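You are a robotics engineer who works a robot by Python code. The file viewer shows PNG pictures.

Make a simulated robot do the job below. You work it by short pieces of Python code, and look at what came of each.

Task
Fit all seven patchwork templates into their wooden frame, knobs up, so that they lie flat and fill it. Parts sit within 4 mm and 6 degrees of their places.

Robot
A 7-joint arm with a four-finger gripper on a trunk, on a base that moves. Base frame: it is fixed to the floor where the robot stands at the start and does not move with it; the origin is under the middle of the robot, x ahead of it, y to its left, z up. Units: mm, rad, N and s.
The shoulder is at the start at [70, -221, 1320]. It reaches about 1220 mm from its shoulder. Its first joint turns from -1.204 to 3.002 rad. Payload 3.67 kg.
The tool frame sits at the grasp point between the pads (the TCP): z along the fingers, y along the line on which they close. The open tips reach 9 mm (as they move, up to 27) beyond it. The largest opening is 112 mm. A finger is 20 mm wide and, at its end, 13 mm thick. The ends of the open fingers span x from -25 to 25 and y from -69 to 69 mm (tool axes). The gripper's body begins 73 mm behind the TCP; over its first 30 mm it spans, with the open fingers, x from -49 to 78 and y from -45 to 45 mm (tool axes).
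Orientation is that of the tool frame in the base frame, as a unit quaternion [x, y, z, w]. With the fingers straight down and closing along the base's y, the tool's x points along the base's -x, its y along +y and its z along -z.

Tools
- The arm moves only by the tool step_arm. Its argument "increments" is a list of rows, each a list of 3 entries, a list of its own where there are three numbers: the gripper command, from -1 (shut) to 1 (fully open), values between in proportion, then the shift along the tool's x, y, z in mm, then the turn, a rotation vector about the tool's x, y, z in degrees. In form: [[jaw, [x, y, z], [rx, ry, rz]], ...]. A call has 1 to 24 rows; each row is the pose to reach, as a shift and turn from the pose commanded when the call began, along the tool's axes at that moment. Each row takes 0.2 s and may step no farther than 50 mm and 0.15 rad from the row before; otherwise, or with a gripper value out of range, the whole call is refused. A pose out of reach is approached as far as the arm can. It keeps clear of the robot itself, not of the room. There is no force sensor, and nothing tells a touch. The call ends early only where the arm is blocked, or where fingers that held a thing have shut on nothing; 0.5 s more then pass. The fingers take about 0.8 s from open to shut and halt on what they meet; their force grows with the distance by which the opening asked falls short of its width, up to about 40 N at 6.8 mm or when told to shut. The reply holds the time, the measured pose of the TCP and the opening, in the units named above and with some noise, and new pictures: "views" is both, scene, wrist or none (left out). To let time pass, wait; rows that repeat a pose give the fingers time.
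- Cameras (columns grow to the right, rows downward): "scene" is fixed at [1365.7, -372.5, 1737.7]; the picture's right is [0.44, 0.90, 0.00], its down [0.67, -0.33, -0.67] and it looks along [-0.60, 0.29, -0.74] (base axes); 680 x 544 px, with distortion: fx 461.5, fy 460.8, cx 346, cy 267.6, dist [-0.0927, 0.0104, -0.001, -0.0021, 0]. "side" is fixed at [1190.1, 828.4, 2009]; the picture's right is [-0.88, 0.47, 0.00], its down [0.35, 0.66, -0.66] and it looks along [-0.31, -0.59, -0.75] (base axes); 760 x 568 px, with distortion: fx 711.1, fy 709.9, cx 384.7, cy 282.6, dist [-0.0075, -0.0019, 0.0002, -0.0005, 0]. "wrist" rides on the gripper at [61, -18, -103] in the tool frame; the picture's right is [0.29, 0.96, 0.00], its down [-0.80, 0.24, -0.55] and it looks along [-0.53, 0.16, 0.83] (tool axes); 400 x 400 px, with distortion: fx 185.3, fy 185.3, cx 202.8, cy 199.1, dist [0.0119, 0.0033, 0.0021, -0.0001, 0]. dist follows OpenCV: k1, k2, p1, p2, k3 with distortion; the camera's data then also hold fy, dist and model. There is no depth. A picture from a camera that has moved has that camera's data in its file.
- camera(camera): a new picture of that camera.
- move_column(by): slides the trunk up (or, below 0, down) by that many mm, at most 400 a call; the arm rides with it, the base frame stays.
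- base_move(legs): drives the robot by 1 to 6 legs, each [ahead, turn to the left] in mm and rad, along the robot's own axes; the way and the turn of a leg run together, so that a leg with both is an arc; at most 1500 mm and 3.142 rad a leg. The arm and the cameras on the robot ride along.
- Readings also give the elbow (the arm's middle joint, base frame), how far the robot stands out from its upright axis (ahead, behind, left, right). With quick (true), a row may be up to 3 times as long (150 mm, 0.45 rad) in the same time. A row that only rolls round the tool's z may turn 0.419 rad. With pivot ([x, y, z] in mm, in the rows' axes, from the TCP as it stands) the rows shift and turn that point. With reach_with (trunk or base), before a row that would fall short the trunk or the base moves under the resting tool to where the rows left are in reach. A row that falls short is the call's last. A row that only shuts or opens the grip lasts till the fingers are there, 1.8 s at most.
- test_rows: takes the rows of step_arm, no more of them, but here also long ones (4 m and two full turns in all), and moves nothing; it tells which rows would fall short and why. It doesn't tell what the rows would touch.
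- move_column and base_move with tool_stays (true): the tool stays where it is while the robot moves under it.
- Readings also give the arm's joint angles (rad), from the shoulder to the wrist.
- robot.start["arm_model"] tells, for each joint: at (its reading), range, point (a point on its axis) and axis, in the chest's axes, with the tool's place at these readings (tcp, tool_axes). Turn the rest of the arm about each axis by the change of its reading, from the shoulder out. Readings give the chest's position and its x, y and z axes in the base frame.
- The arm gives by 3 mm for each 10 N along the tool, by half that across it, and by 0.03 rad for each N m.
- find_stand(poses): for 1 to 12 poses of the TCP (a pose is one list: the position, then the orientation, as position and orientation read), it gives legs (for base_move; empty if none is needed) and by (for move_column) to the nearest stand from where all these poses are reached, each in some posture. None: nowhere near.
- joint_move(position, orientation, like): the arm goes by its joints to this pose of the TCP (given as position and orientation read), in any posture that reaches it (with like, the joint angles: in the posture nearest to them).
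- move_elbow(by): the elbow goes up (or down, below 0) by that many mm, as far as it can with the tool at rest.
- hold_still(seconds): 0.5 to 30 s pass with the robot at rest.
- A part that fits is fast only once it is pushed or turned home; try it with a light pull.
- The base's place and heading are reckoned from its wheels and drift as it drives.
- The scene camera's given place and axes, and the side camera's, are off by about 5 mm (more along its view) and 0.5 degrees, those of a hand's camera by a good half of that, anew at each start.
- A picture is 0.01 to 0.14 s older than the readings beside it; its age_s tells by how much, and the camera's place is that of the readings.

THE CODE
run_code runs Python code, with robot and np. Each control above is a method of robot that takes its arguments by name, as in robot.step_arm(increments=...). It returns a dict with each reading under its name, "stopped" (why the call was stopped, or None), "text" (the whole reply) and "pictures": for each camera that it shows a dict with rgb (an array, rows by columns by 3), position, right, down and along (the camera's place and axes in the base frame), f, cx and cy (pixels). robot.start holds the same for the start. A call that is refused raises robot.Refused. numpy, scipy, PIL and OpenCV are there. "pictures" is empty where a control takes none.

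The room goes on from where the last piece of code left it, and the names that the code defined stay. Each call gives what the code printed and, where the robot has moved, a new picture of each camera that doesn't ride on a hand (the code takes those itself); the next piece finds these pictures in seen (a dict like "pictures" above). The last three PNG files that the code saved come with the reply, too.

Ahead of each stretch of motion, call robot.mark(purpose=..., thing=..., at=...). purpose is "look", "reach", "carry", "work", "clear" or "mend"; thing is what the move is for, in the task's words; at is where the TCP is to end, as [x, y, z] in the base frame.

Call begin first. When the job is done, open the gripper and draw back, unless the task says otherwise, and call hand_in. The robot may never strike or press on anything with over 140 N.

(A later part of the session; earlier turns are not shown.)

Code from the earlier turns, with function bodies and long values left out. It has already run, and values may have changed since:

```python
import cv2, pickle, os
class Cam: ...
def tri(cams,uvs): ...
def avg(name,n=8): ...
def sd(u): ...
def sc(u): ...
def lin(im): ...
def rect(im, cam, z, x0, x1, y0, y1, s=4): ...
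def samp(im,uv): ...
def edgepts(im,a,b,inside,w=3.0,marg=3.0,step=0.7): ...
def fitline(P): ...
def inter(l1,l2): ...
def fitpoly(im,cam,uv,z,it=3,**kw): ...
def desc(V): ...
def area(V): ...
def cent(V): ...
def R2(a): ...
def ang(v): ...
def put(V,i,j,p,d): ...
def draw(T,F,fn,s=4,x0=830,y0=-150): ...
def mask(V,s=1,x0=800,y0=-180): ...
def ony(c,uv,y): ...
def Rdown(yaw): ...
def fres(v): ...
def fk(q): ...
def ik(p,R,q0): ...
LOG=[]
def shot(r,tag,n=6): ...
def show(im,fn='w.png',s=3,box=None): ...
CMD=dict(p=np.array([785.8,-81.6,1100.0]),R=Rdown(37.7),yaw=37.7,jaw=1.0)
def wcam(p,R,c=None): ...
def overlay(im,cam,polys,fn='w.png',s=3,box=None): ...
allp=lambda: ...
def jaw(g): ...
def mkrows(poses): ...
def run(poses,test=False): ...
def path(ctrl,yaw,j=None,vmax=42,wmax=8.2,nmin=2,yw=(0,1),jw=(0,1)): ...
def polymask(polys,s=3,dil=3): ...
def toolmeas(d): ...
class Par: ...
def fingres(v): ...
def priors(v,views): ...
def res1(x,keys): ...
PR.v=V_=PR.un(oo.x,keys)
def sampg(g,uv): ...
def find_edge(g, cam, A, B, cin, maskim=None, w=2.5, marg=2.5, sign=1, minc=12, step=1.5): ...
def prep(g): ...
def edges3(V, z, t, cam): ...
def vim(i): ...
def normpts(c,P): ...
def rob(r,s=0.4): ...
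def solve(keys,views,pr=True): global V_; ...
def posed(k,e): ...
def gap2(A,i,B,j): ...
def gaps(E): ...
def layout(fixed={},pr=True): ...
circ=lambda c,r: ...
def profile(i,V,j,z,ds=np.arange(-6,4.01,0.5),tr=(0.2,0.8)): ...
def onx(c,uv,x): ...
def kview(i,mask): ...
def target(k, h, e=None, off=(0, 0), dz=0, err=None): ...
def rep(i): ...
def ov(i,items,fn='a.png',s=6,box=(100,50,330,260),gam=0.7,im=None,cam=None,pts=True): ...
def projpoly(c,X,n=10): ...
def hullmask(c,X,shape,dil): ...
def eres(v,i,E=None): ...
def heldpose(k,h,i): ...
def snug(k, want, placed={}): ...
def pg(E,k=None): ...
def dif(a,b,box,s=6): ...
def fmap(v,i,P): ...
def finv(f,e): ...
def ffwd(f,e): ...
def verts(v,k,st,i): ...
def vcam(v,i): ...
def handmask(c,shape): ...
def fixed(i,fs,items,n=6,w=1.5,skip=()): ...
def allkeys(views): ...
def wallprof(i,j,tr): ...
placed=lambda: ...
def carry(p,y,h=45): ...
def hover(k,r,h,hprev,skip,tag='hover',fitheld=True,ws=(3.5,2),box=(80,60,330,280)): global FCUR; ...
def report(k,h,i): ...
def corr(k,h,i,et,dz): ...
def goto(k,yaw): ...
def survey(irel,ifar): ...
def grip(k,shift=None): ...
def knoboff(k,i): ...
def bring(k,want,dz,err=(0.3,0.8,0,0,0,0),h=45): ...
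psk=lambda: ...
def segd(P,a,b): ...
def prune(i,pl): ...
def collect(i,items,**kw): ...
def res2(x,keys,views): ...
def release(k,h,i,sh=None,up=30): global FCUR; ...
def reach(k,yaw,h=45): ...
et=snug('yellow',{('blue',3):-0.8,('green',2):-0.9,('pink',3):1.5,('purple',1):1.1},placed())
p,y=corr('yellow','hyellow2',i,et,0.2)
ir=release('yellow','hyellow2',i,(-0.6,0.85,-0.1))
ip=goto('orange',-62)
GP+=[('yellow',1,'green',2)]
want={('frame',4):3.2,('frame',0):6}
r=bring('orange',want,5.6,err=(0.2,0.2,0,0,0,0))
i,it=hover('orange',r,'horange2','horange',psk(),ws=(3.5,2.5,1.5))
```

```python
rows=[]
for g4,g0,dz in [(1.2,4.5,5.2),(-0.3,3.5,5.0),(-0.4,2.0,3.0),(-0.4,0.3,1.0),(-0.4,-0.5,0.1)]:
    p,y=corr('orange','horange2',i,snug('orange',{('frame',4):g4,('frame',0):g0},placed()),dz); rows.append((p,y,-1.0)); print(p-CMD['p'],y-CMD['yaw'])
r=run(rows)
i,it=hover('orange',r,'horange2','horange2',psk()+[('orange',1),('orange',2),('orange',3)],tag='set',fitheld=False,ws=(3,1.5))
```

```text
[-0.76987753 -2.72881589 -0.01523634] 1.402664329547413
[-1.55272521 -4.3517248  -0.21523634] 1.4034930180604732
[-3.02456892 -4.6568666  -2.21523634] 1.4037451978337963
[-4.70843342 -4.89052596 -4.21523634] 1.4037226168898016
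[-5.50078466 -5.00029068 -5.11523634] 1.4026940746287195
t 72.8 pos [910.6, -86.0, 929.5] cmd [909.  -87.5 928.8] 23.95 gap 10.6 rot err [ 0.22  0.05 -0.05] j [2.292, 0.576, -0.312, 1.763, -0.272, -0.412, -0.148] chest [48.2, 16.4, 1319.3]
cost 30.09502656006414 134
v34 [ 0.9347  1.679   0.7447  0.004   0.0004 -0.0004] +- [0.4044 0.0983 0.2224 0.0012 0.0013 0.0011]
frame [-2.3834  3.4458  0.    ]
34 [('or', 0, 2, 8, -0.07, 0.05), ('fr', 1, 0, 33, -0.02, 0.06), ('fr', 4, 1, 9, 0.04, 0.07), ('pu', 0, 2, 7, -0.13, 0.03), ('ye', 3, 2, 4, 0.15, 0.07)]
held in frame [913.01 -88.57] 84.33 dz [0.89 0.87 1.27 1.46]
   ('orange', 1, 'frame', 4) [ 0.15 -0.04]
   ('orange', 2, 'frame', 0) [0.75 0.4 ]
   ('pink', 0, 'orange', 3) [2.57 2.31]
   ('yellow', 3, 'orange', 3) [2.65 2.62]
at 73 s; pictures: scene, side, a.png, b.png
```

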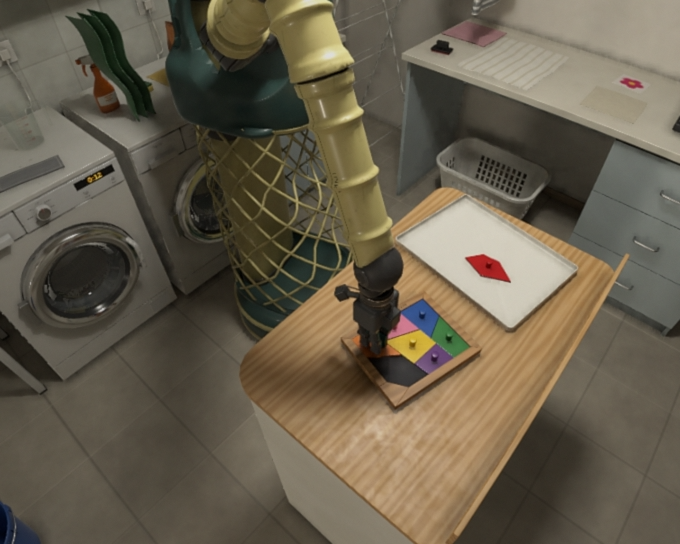

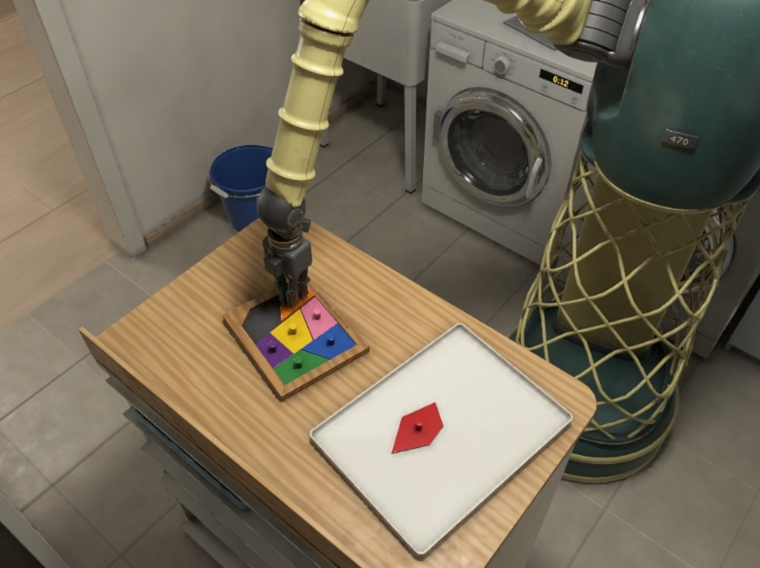

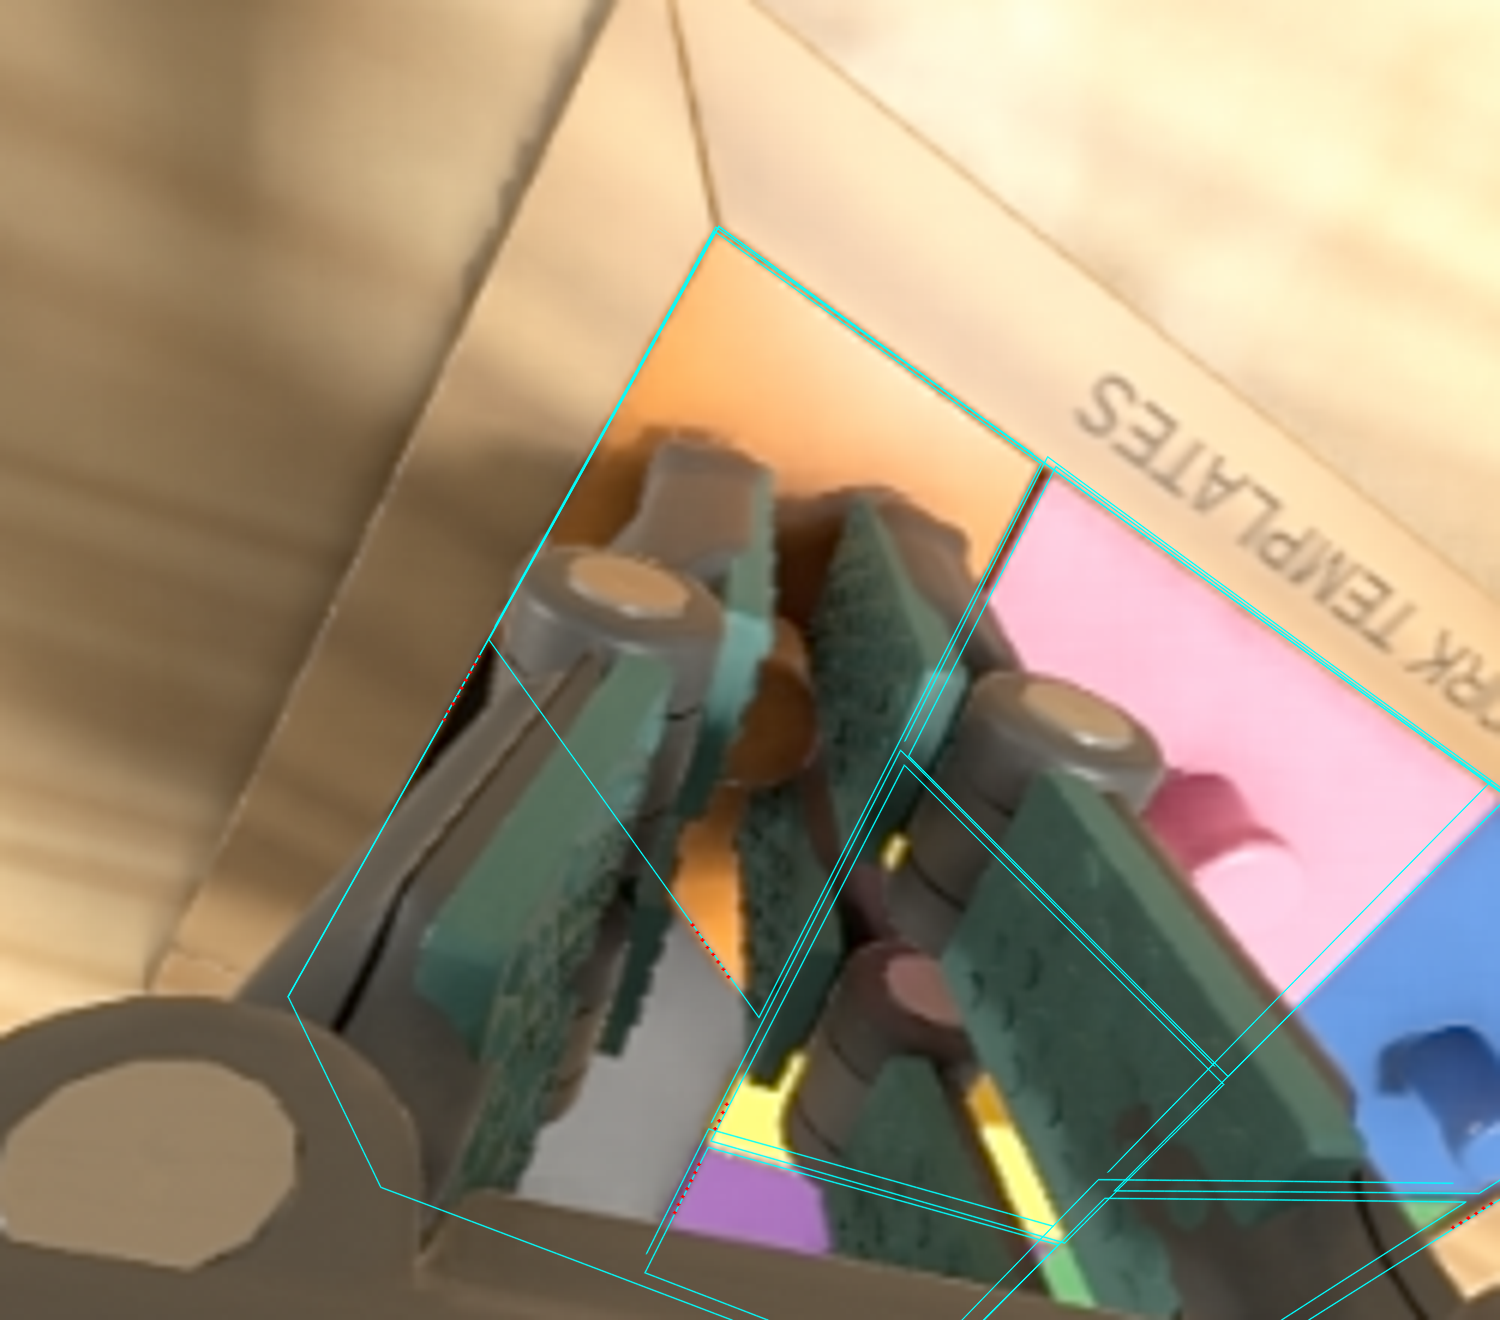

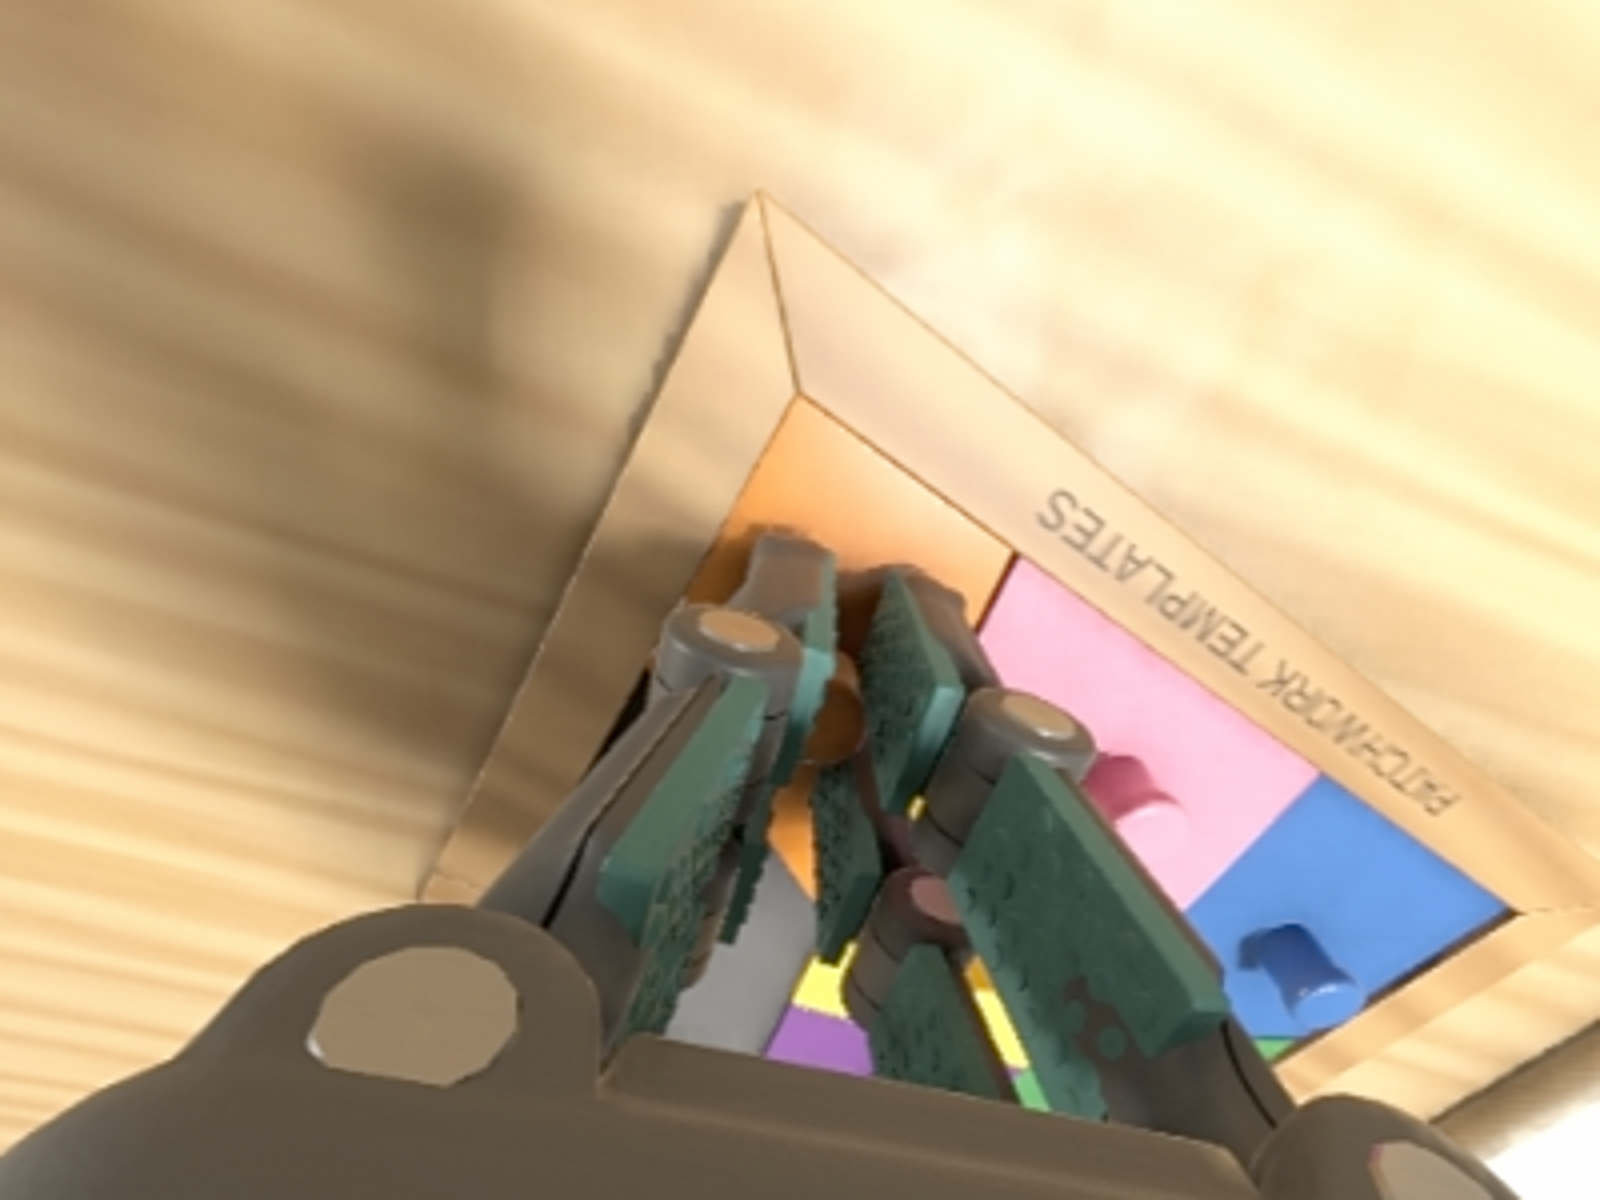

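```python
ir=release('orange','horange2',i,(-0.3,0.1,-0.5))
GP+=[('orange',1,'frame',4),('orange',2,'frame',0)]
def reach(k,yaw,h=45):
    g=np.r_[cent(V_[k])-R2(np.radians(yaw))@[0.9,0.2]-[0.5,0.3],919.6]; p0=CMD['p'].copy()
    top=max(p0[2],g[2]+h)+15
    ps=path([np.r_[p0[:2]*0.85+g[:2]*0.15,top],np.r_[p0[:2]*0.1+g[:2]*0.9,top+10],g+[0,0,h+20],g+[0,0,20]],yaw,jaw(34),yw=(0,0.92))
    return ps[:-1]+[(g+[0,0,11],yaw,jaw(34)),(g,yaw,jaw(34))]
ip=goto('red',98)
fv=survey(ir,ip); print(knoboff('red',ip))
pg({**placed(),'red':snug('red',{('frame',4):0.1,('frame',2):0.1},placed())},'red')
```

```text
t 75.3 pos [908.8, -86.4, 959.7] cmd [908.7 -87.4 958.3] 23.95 gap 33.6 rot err [-0.16  0.2  -0.05] j [2.347, 0.557, -0.337, 1.782, -0.271, -0.449, -0.148] chest [48.3, 16.0, 1319.2]
t 79.2 pos [829.4, 286.0, 920.5] cmd [829.1 285.1 919.6] 98 gap 33.6 rot err [0.08 0.09 0.03] j [2.089, 0.26, 0.188, 1.634, -0.593, -0.539, -0.663] chest [47.8, 16.5, 1320.0]
cost 46.51387504295527 210
v36 [ 0.9943 -0.199   2.2227 -0.0014  0.0023 -0.0001] +- [0.0972 0.0798 0.1238 0.0013 0.0013 0.0009]
36 [('re', 0, 1, 57, 0.07, 0.25), ('re', 1, 0, 12, -0.14, 0.07), ('re', 2, 0, 15, 0.16, 0.21), ('re', 3, 0, 19, -0.08, 0.18), ('re', 4, 1, 34, -0.13, 0.25)]
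cost 31.388442903778195 233
v35 [-0.1572  0.5755  0.9282 -0.0016  0.0051 -0.0011] +- [0.2974 0.2669 0.2846 0.0012 0.0011 0.0012]
plblue [893.2028  46.4816  -1.2886] +- [0.1445 0.1323 0.0024]
plgreen [969.4066  65.6618  -2.5761] +- [0.1437 0.1199 0.0022]
plpink [889.9347 -23.2662   0.1864] +- [0.1447 0.1599 0.0024]
plpurple [997.9888  11.2262   1.3383] +- [0.142  0.1336 0.0025]
plyellow [946.3875 -12.1708  -0.4537] +- [0.1932 0.1363 0.0028]
plorange [912.3751 -88.4995   1.4724] +- [0.1539 0.1931 0.0036]
frame [-2.4987  3.2959 -0.0025]
35 [('fr', 1, 0, 32, -0.06, 0.1), ('fr', 2, 0, 39, 0.07, 0.05), ('pu', 0, 2, 12, -0.02, 0.08), ('ye', 3, 2, 13, 0.01, 0.06), ('or', 0, 2, 24, -0.03, 0.09)]
   ('orange', 1, 'frame', 4) [0.31 0.09]
   ('orange', 2, 'frame', 0) [ 0.15 -0.23]
   ('pink', 1, 'frame', 0) [-0.08  0.12]
   ('blue', 0, 'frame', 0) [0.08 0.13]
   ('blue', 1, 'frame', 1) [0.1  0.09]
   ('green', 0, 'frame', 1) [-0.11 -0.01]
   ('green', 1, 'frame', 2) [0.09 0.15]
   ('purple', 3, 'frame', 2) [0.16 0.16]
   ('blue', 2, 'green', 3) [2.55 2.13]
   ('pink', 0, 'orange', 3) [2.23 1.96]
   ('yellow', 3, 'orange', 3) [1.98 2.05]
   ('pink', 2, 'blue', 3) [0.07 0.03]
   ('yellow', 1, 'blue', 3) [-0.18  0.01]
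   ('yellow', 1, 'green', 2) [-0.26 -0.22]
   ('purple', 2, 'green', 2) [0.02 0.23]
   ('pink', 3, 'yellow', 0) [1.65 1.28]
   ('yellow', 2, 'purple', 1) [0.98 1.81]
[-0.18188306  0.27327155]
   ('red', 1, 'frame', 2) [-0.01  0.21]
   ('red', 2, 'frame', 3) [-0.04  0.31]
   ('red', 3, 'frame', 4) [0.18 0.02]
   ('red', 4, 'orange', 0) [1.25 1.44]
   ('yellow', 3, 'red', 0) [2.41 2.55]
   ('purple', 0, 'red', 0) [3.09 3.01]
at 79 s; pictures: scene, side, c.png, a.png, b.png
```

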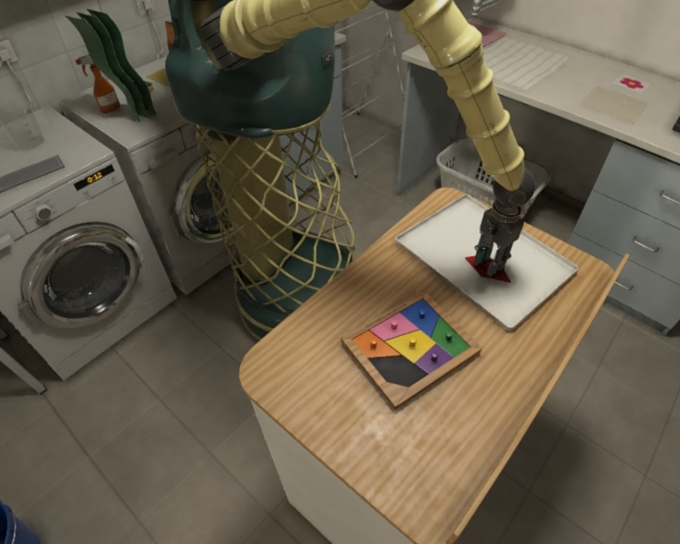

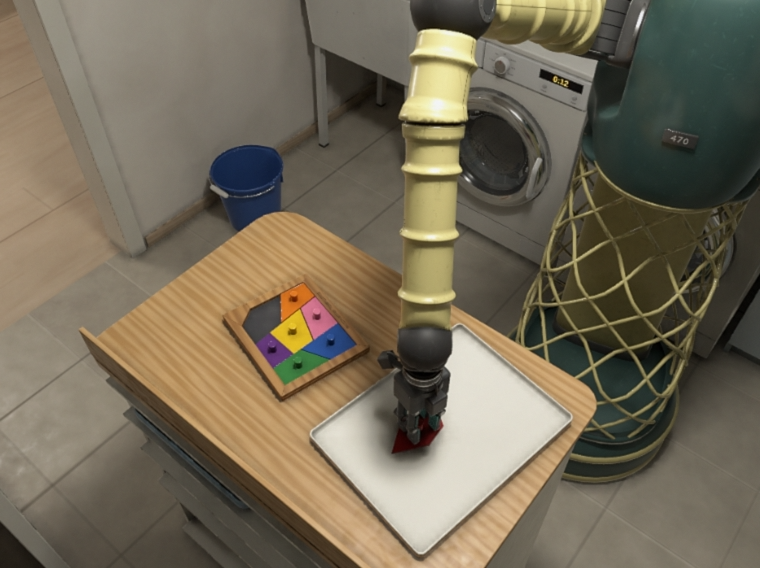

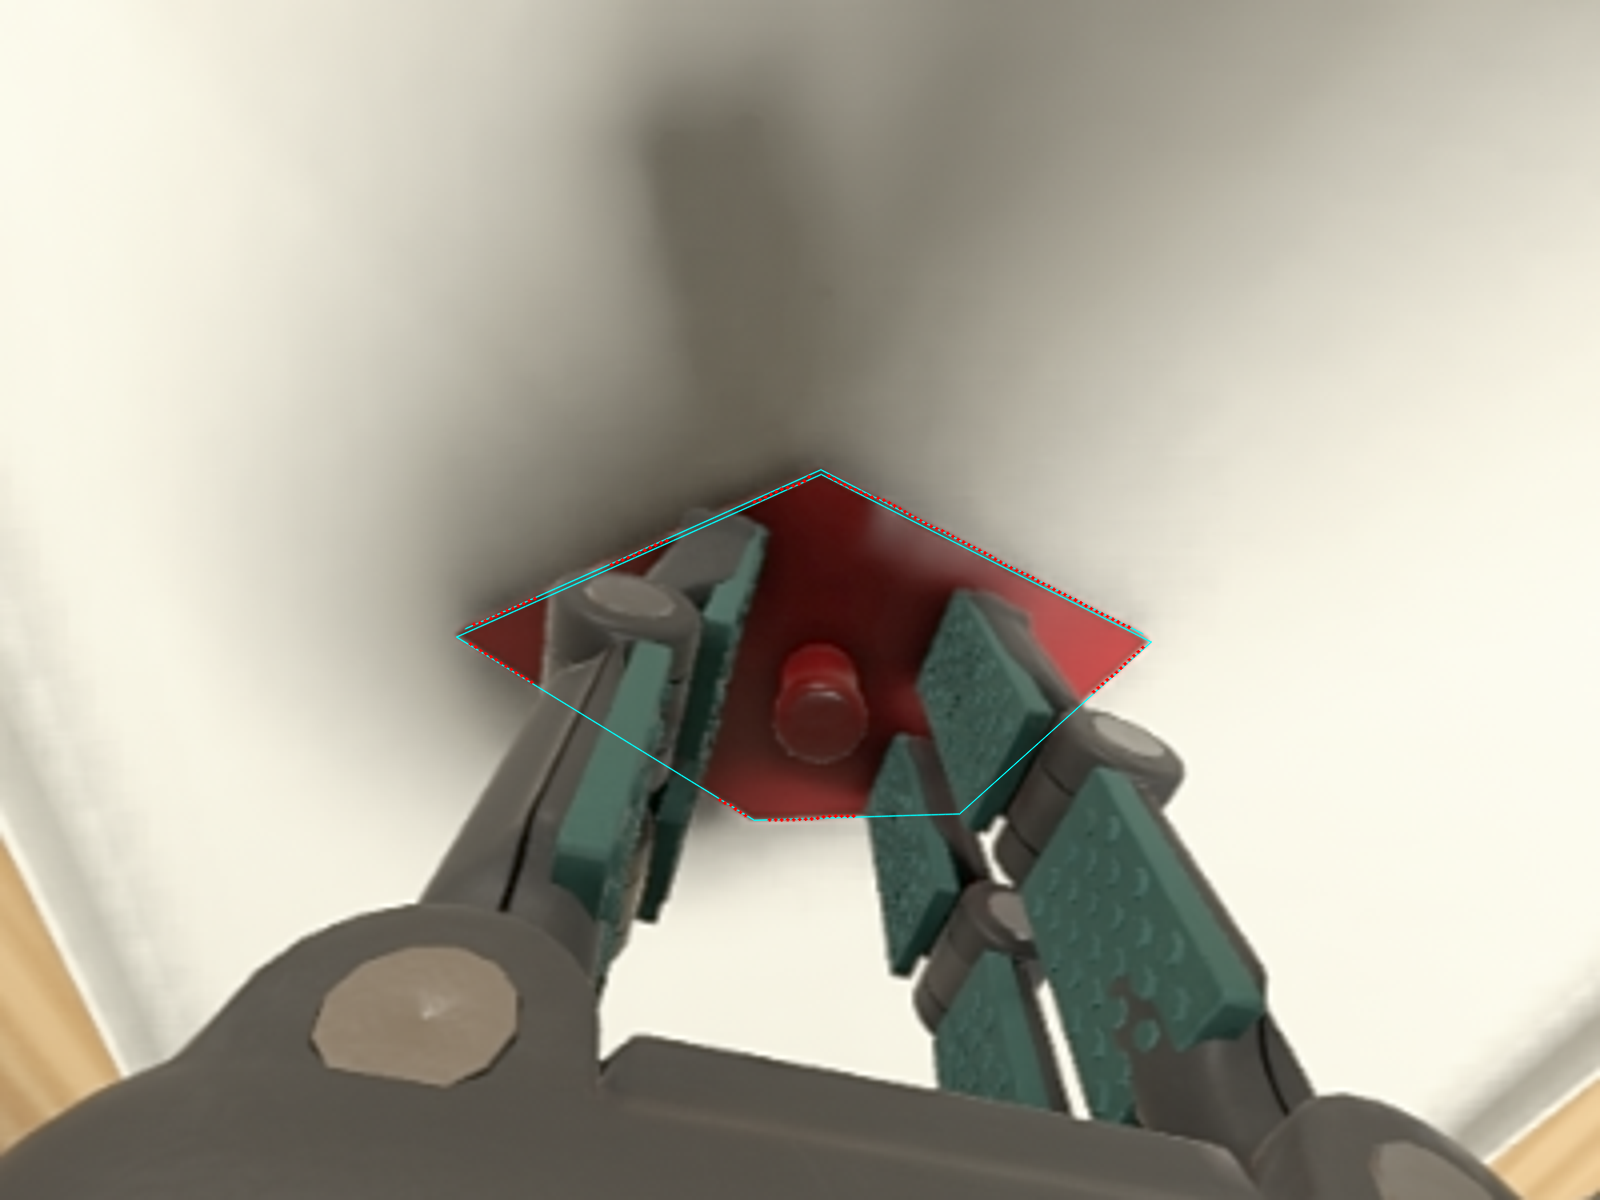

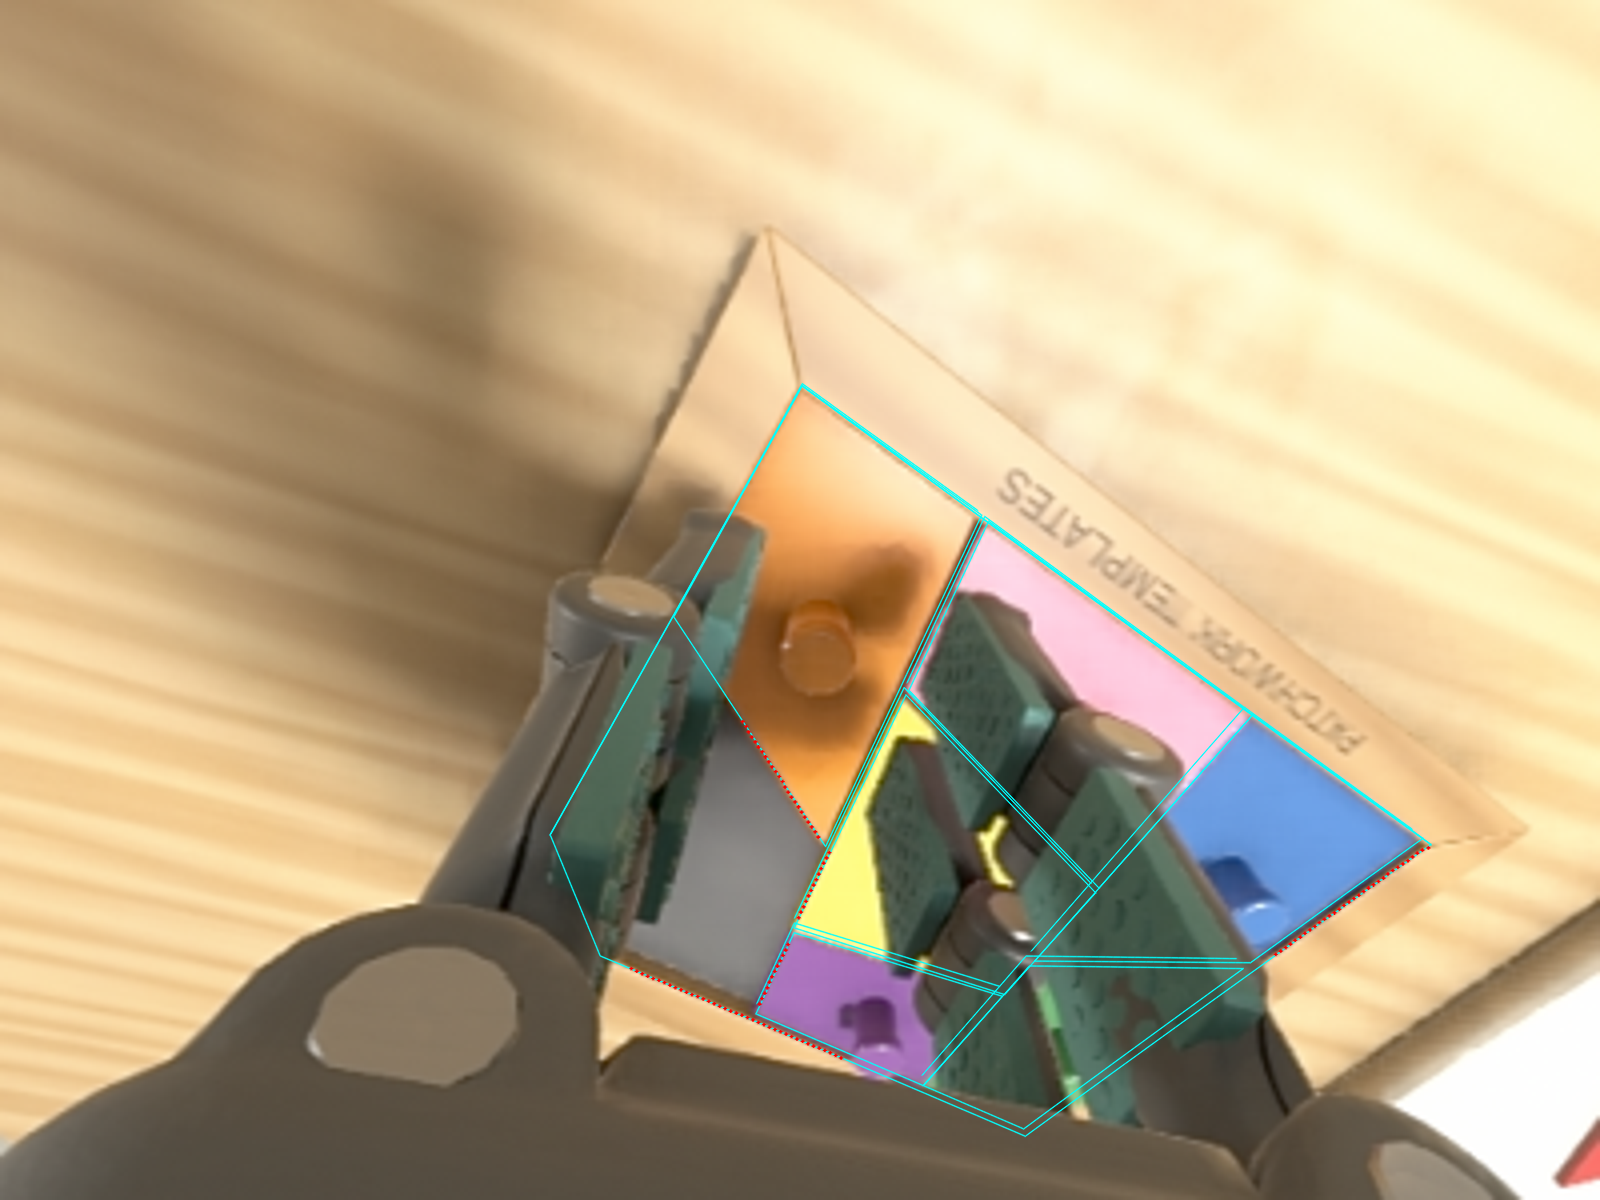

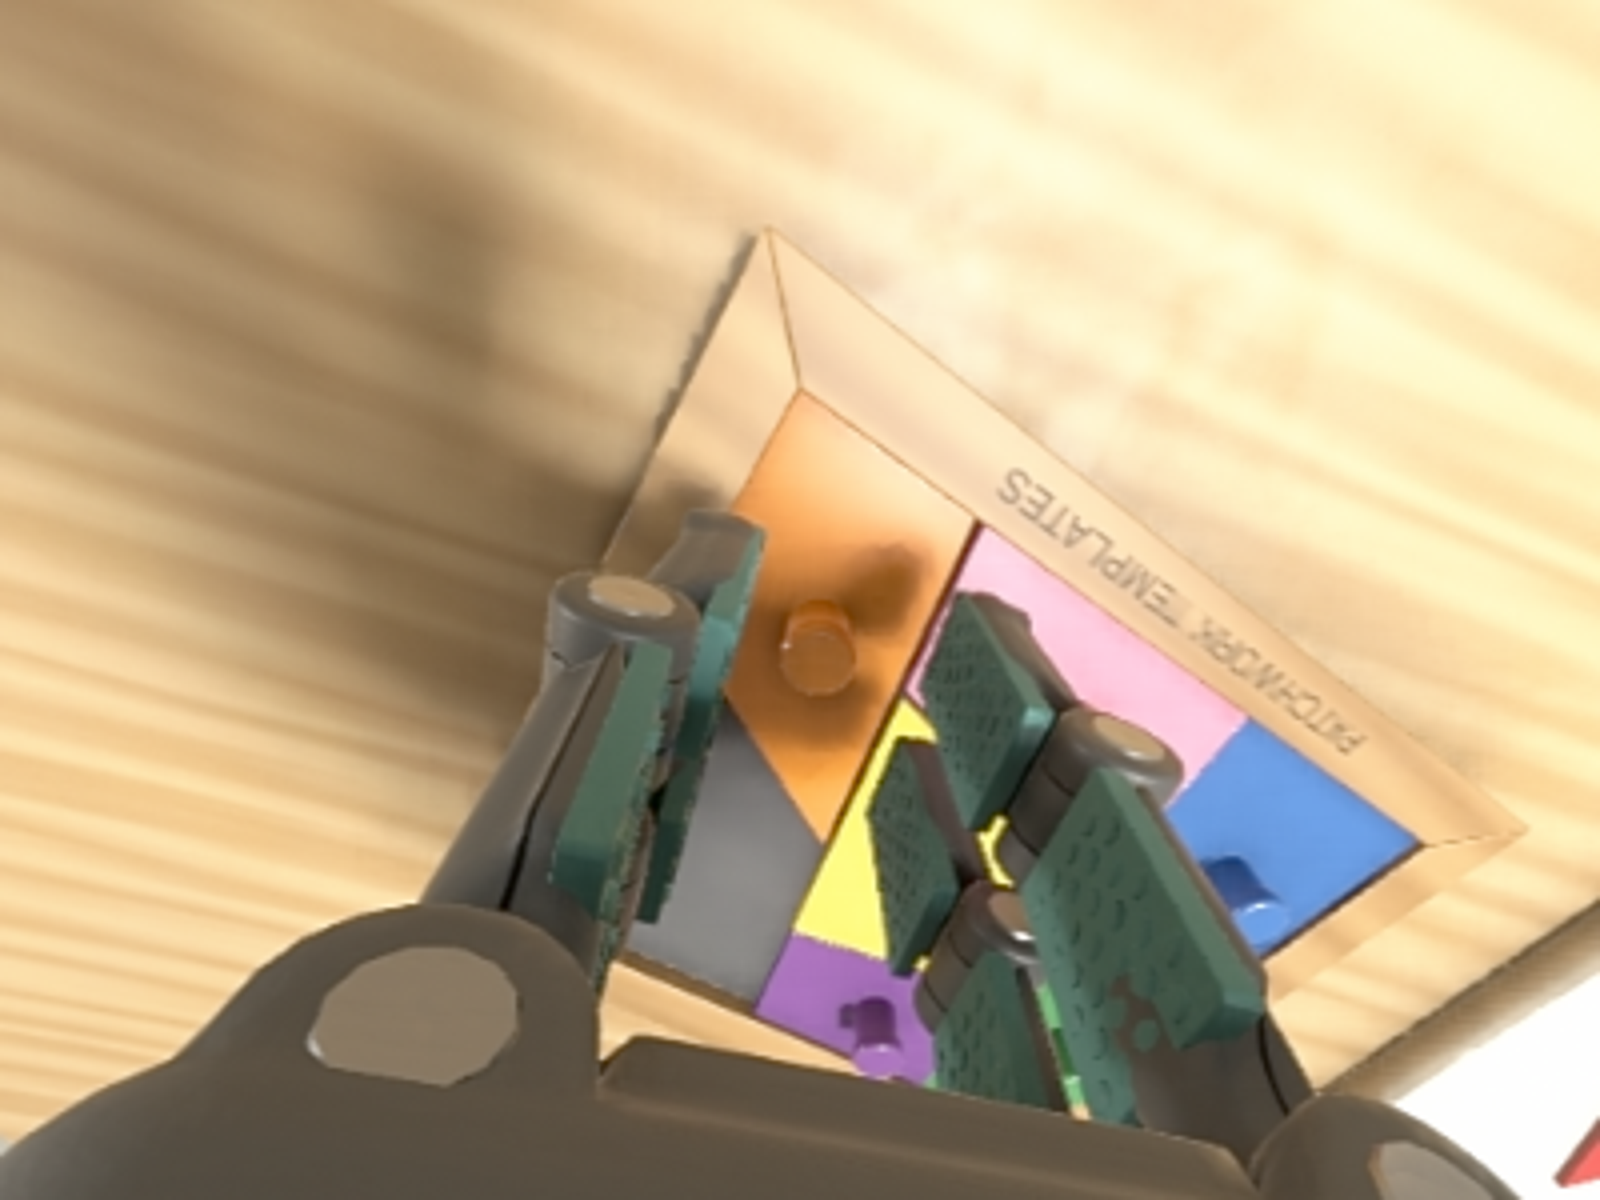

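```python
i=grip('red')
assert 9.5<LOG[i]['gap']<13
os.replace('a.png','c.png')
want={('frame',4):3.2,('frame',2):3.2}
r=bring('red',want,5.6,err=(0.1,0.6,0,0,0,0))
i,it=hover('red',r,'hred2','hred',psk()+[('red',j) for j in range(5)],fitheld=False,ws=(3.5,2.5,1.5))
```

```text
t 80.0 pos [829.8, 286.0, 920.1] cmd [829.1 285.1 919.6] 98 gap 10.9 rot err [0.08 0.09 0.03] j [2.087, 0.26, 0.188, 1.632, -0.593, -0.541, -0.665] chest [47.7, 16.5, 1320.0]
cost 31.26014285635503 245
v37 [ 0.3911  0.6792  1.0754 -0.0006  0.0024  0.0007] +- [0.5117 0.5117 0.1762 0.0013 0.0013 0.0014]
hred [  0.885    0.6295 -33.1602  -0.0041  -0.0014  -1.7171] +- [0.0626 0.0902 0.127  0.0029 0.0044 0.0017]
37 [('re', 0, 1, 58, 0.06, 0.21), ('re', 1, 0, 14, -0.06, 0.05), ('re', 3, 0, 28, 0.02, 0.1), ('re', 4, 1, 63, -0.08, 0.21)]
turn in grip -0.38211931294675594
[980.20346697 -66.0821088  934.72102586] -60.32503639444798 24
t 85.3 pos [980.1, -65.9, 934.7] cmd [980.2 -66.1 934.7] -60.33 gap 10.9 rot err [ 0.    0.   -0.19] j [2.129, 0.379, -0.442, 1.562, 0.354, -0.562, 0.864] chest [47.8, 16.2, 1319.4]
cost 28.01933264084689 252
v38 [-0.6455  1.2015  0.3156  0.0007  0.0005 -0.0047] +- [0.1839 0.1513 0.1623 0.0013 0.0013 0.0012]
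frame [-2.4384  3.2774 -0.0071]
38 [('fr', 2, 0, 92, -0.01, 0.13), ('fr', 4, 0, 57, -0.02, 0.14), ('or', 3, 2, 30, -0.06, 0.08)]
held in frame [983.36 -68.31] -158.57 dz [5.94 5.65 5.76 5.95 6.21]
   ('red', 1, 'frame', 2) [3.53 3.76]
   ('red', 2, 'frame', 3) [5.3  5.64]
   ('red', 3, 'frame', 4) [4.17 4.02]
   ('red', 4, 'orange', 0) [-3.78 -3.59]
   ('yellow', 3, 'red', 0) [-2.28 -2.12]
   ('purple', 0, 'red', 0) [-1.6  -1.67]
at 85 s; pictures: scene, side, c.png, a.png, b.png
```

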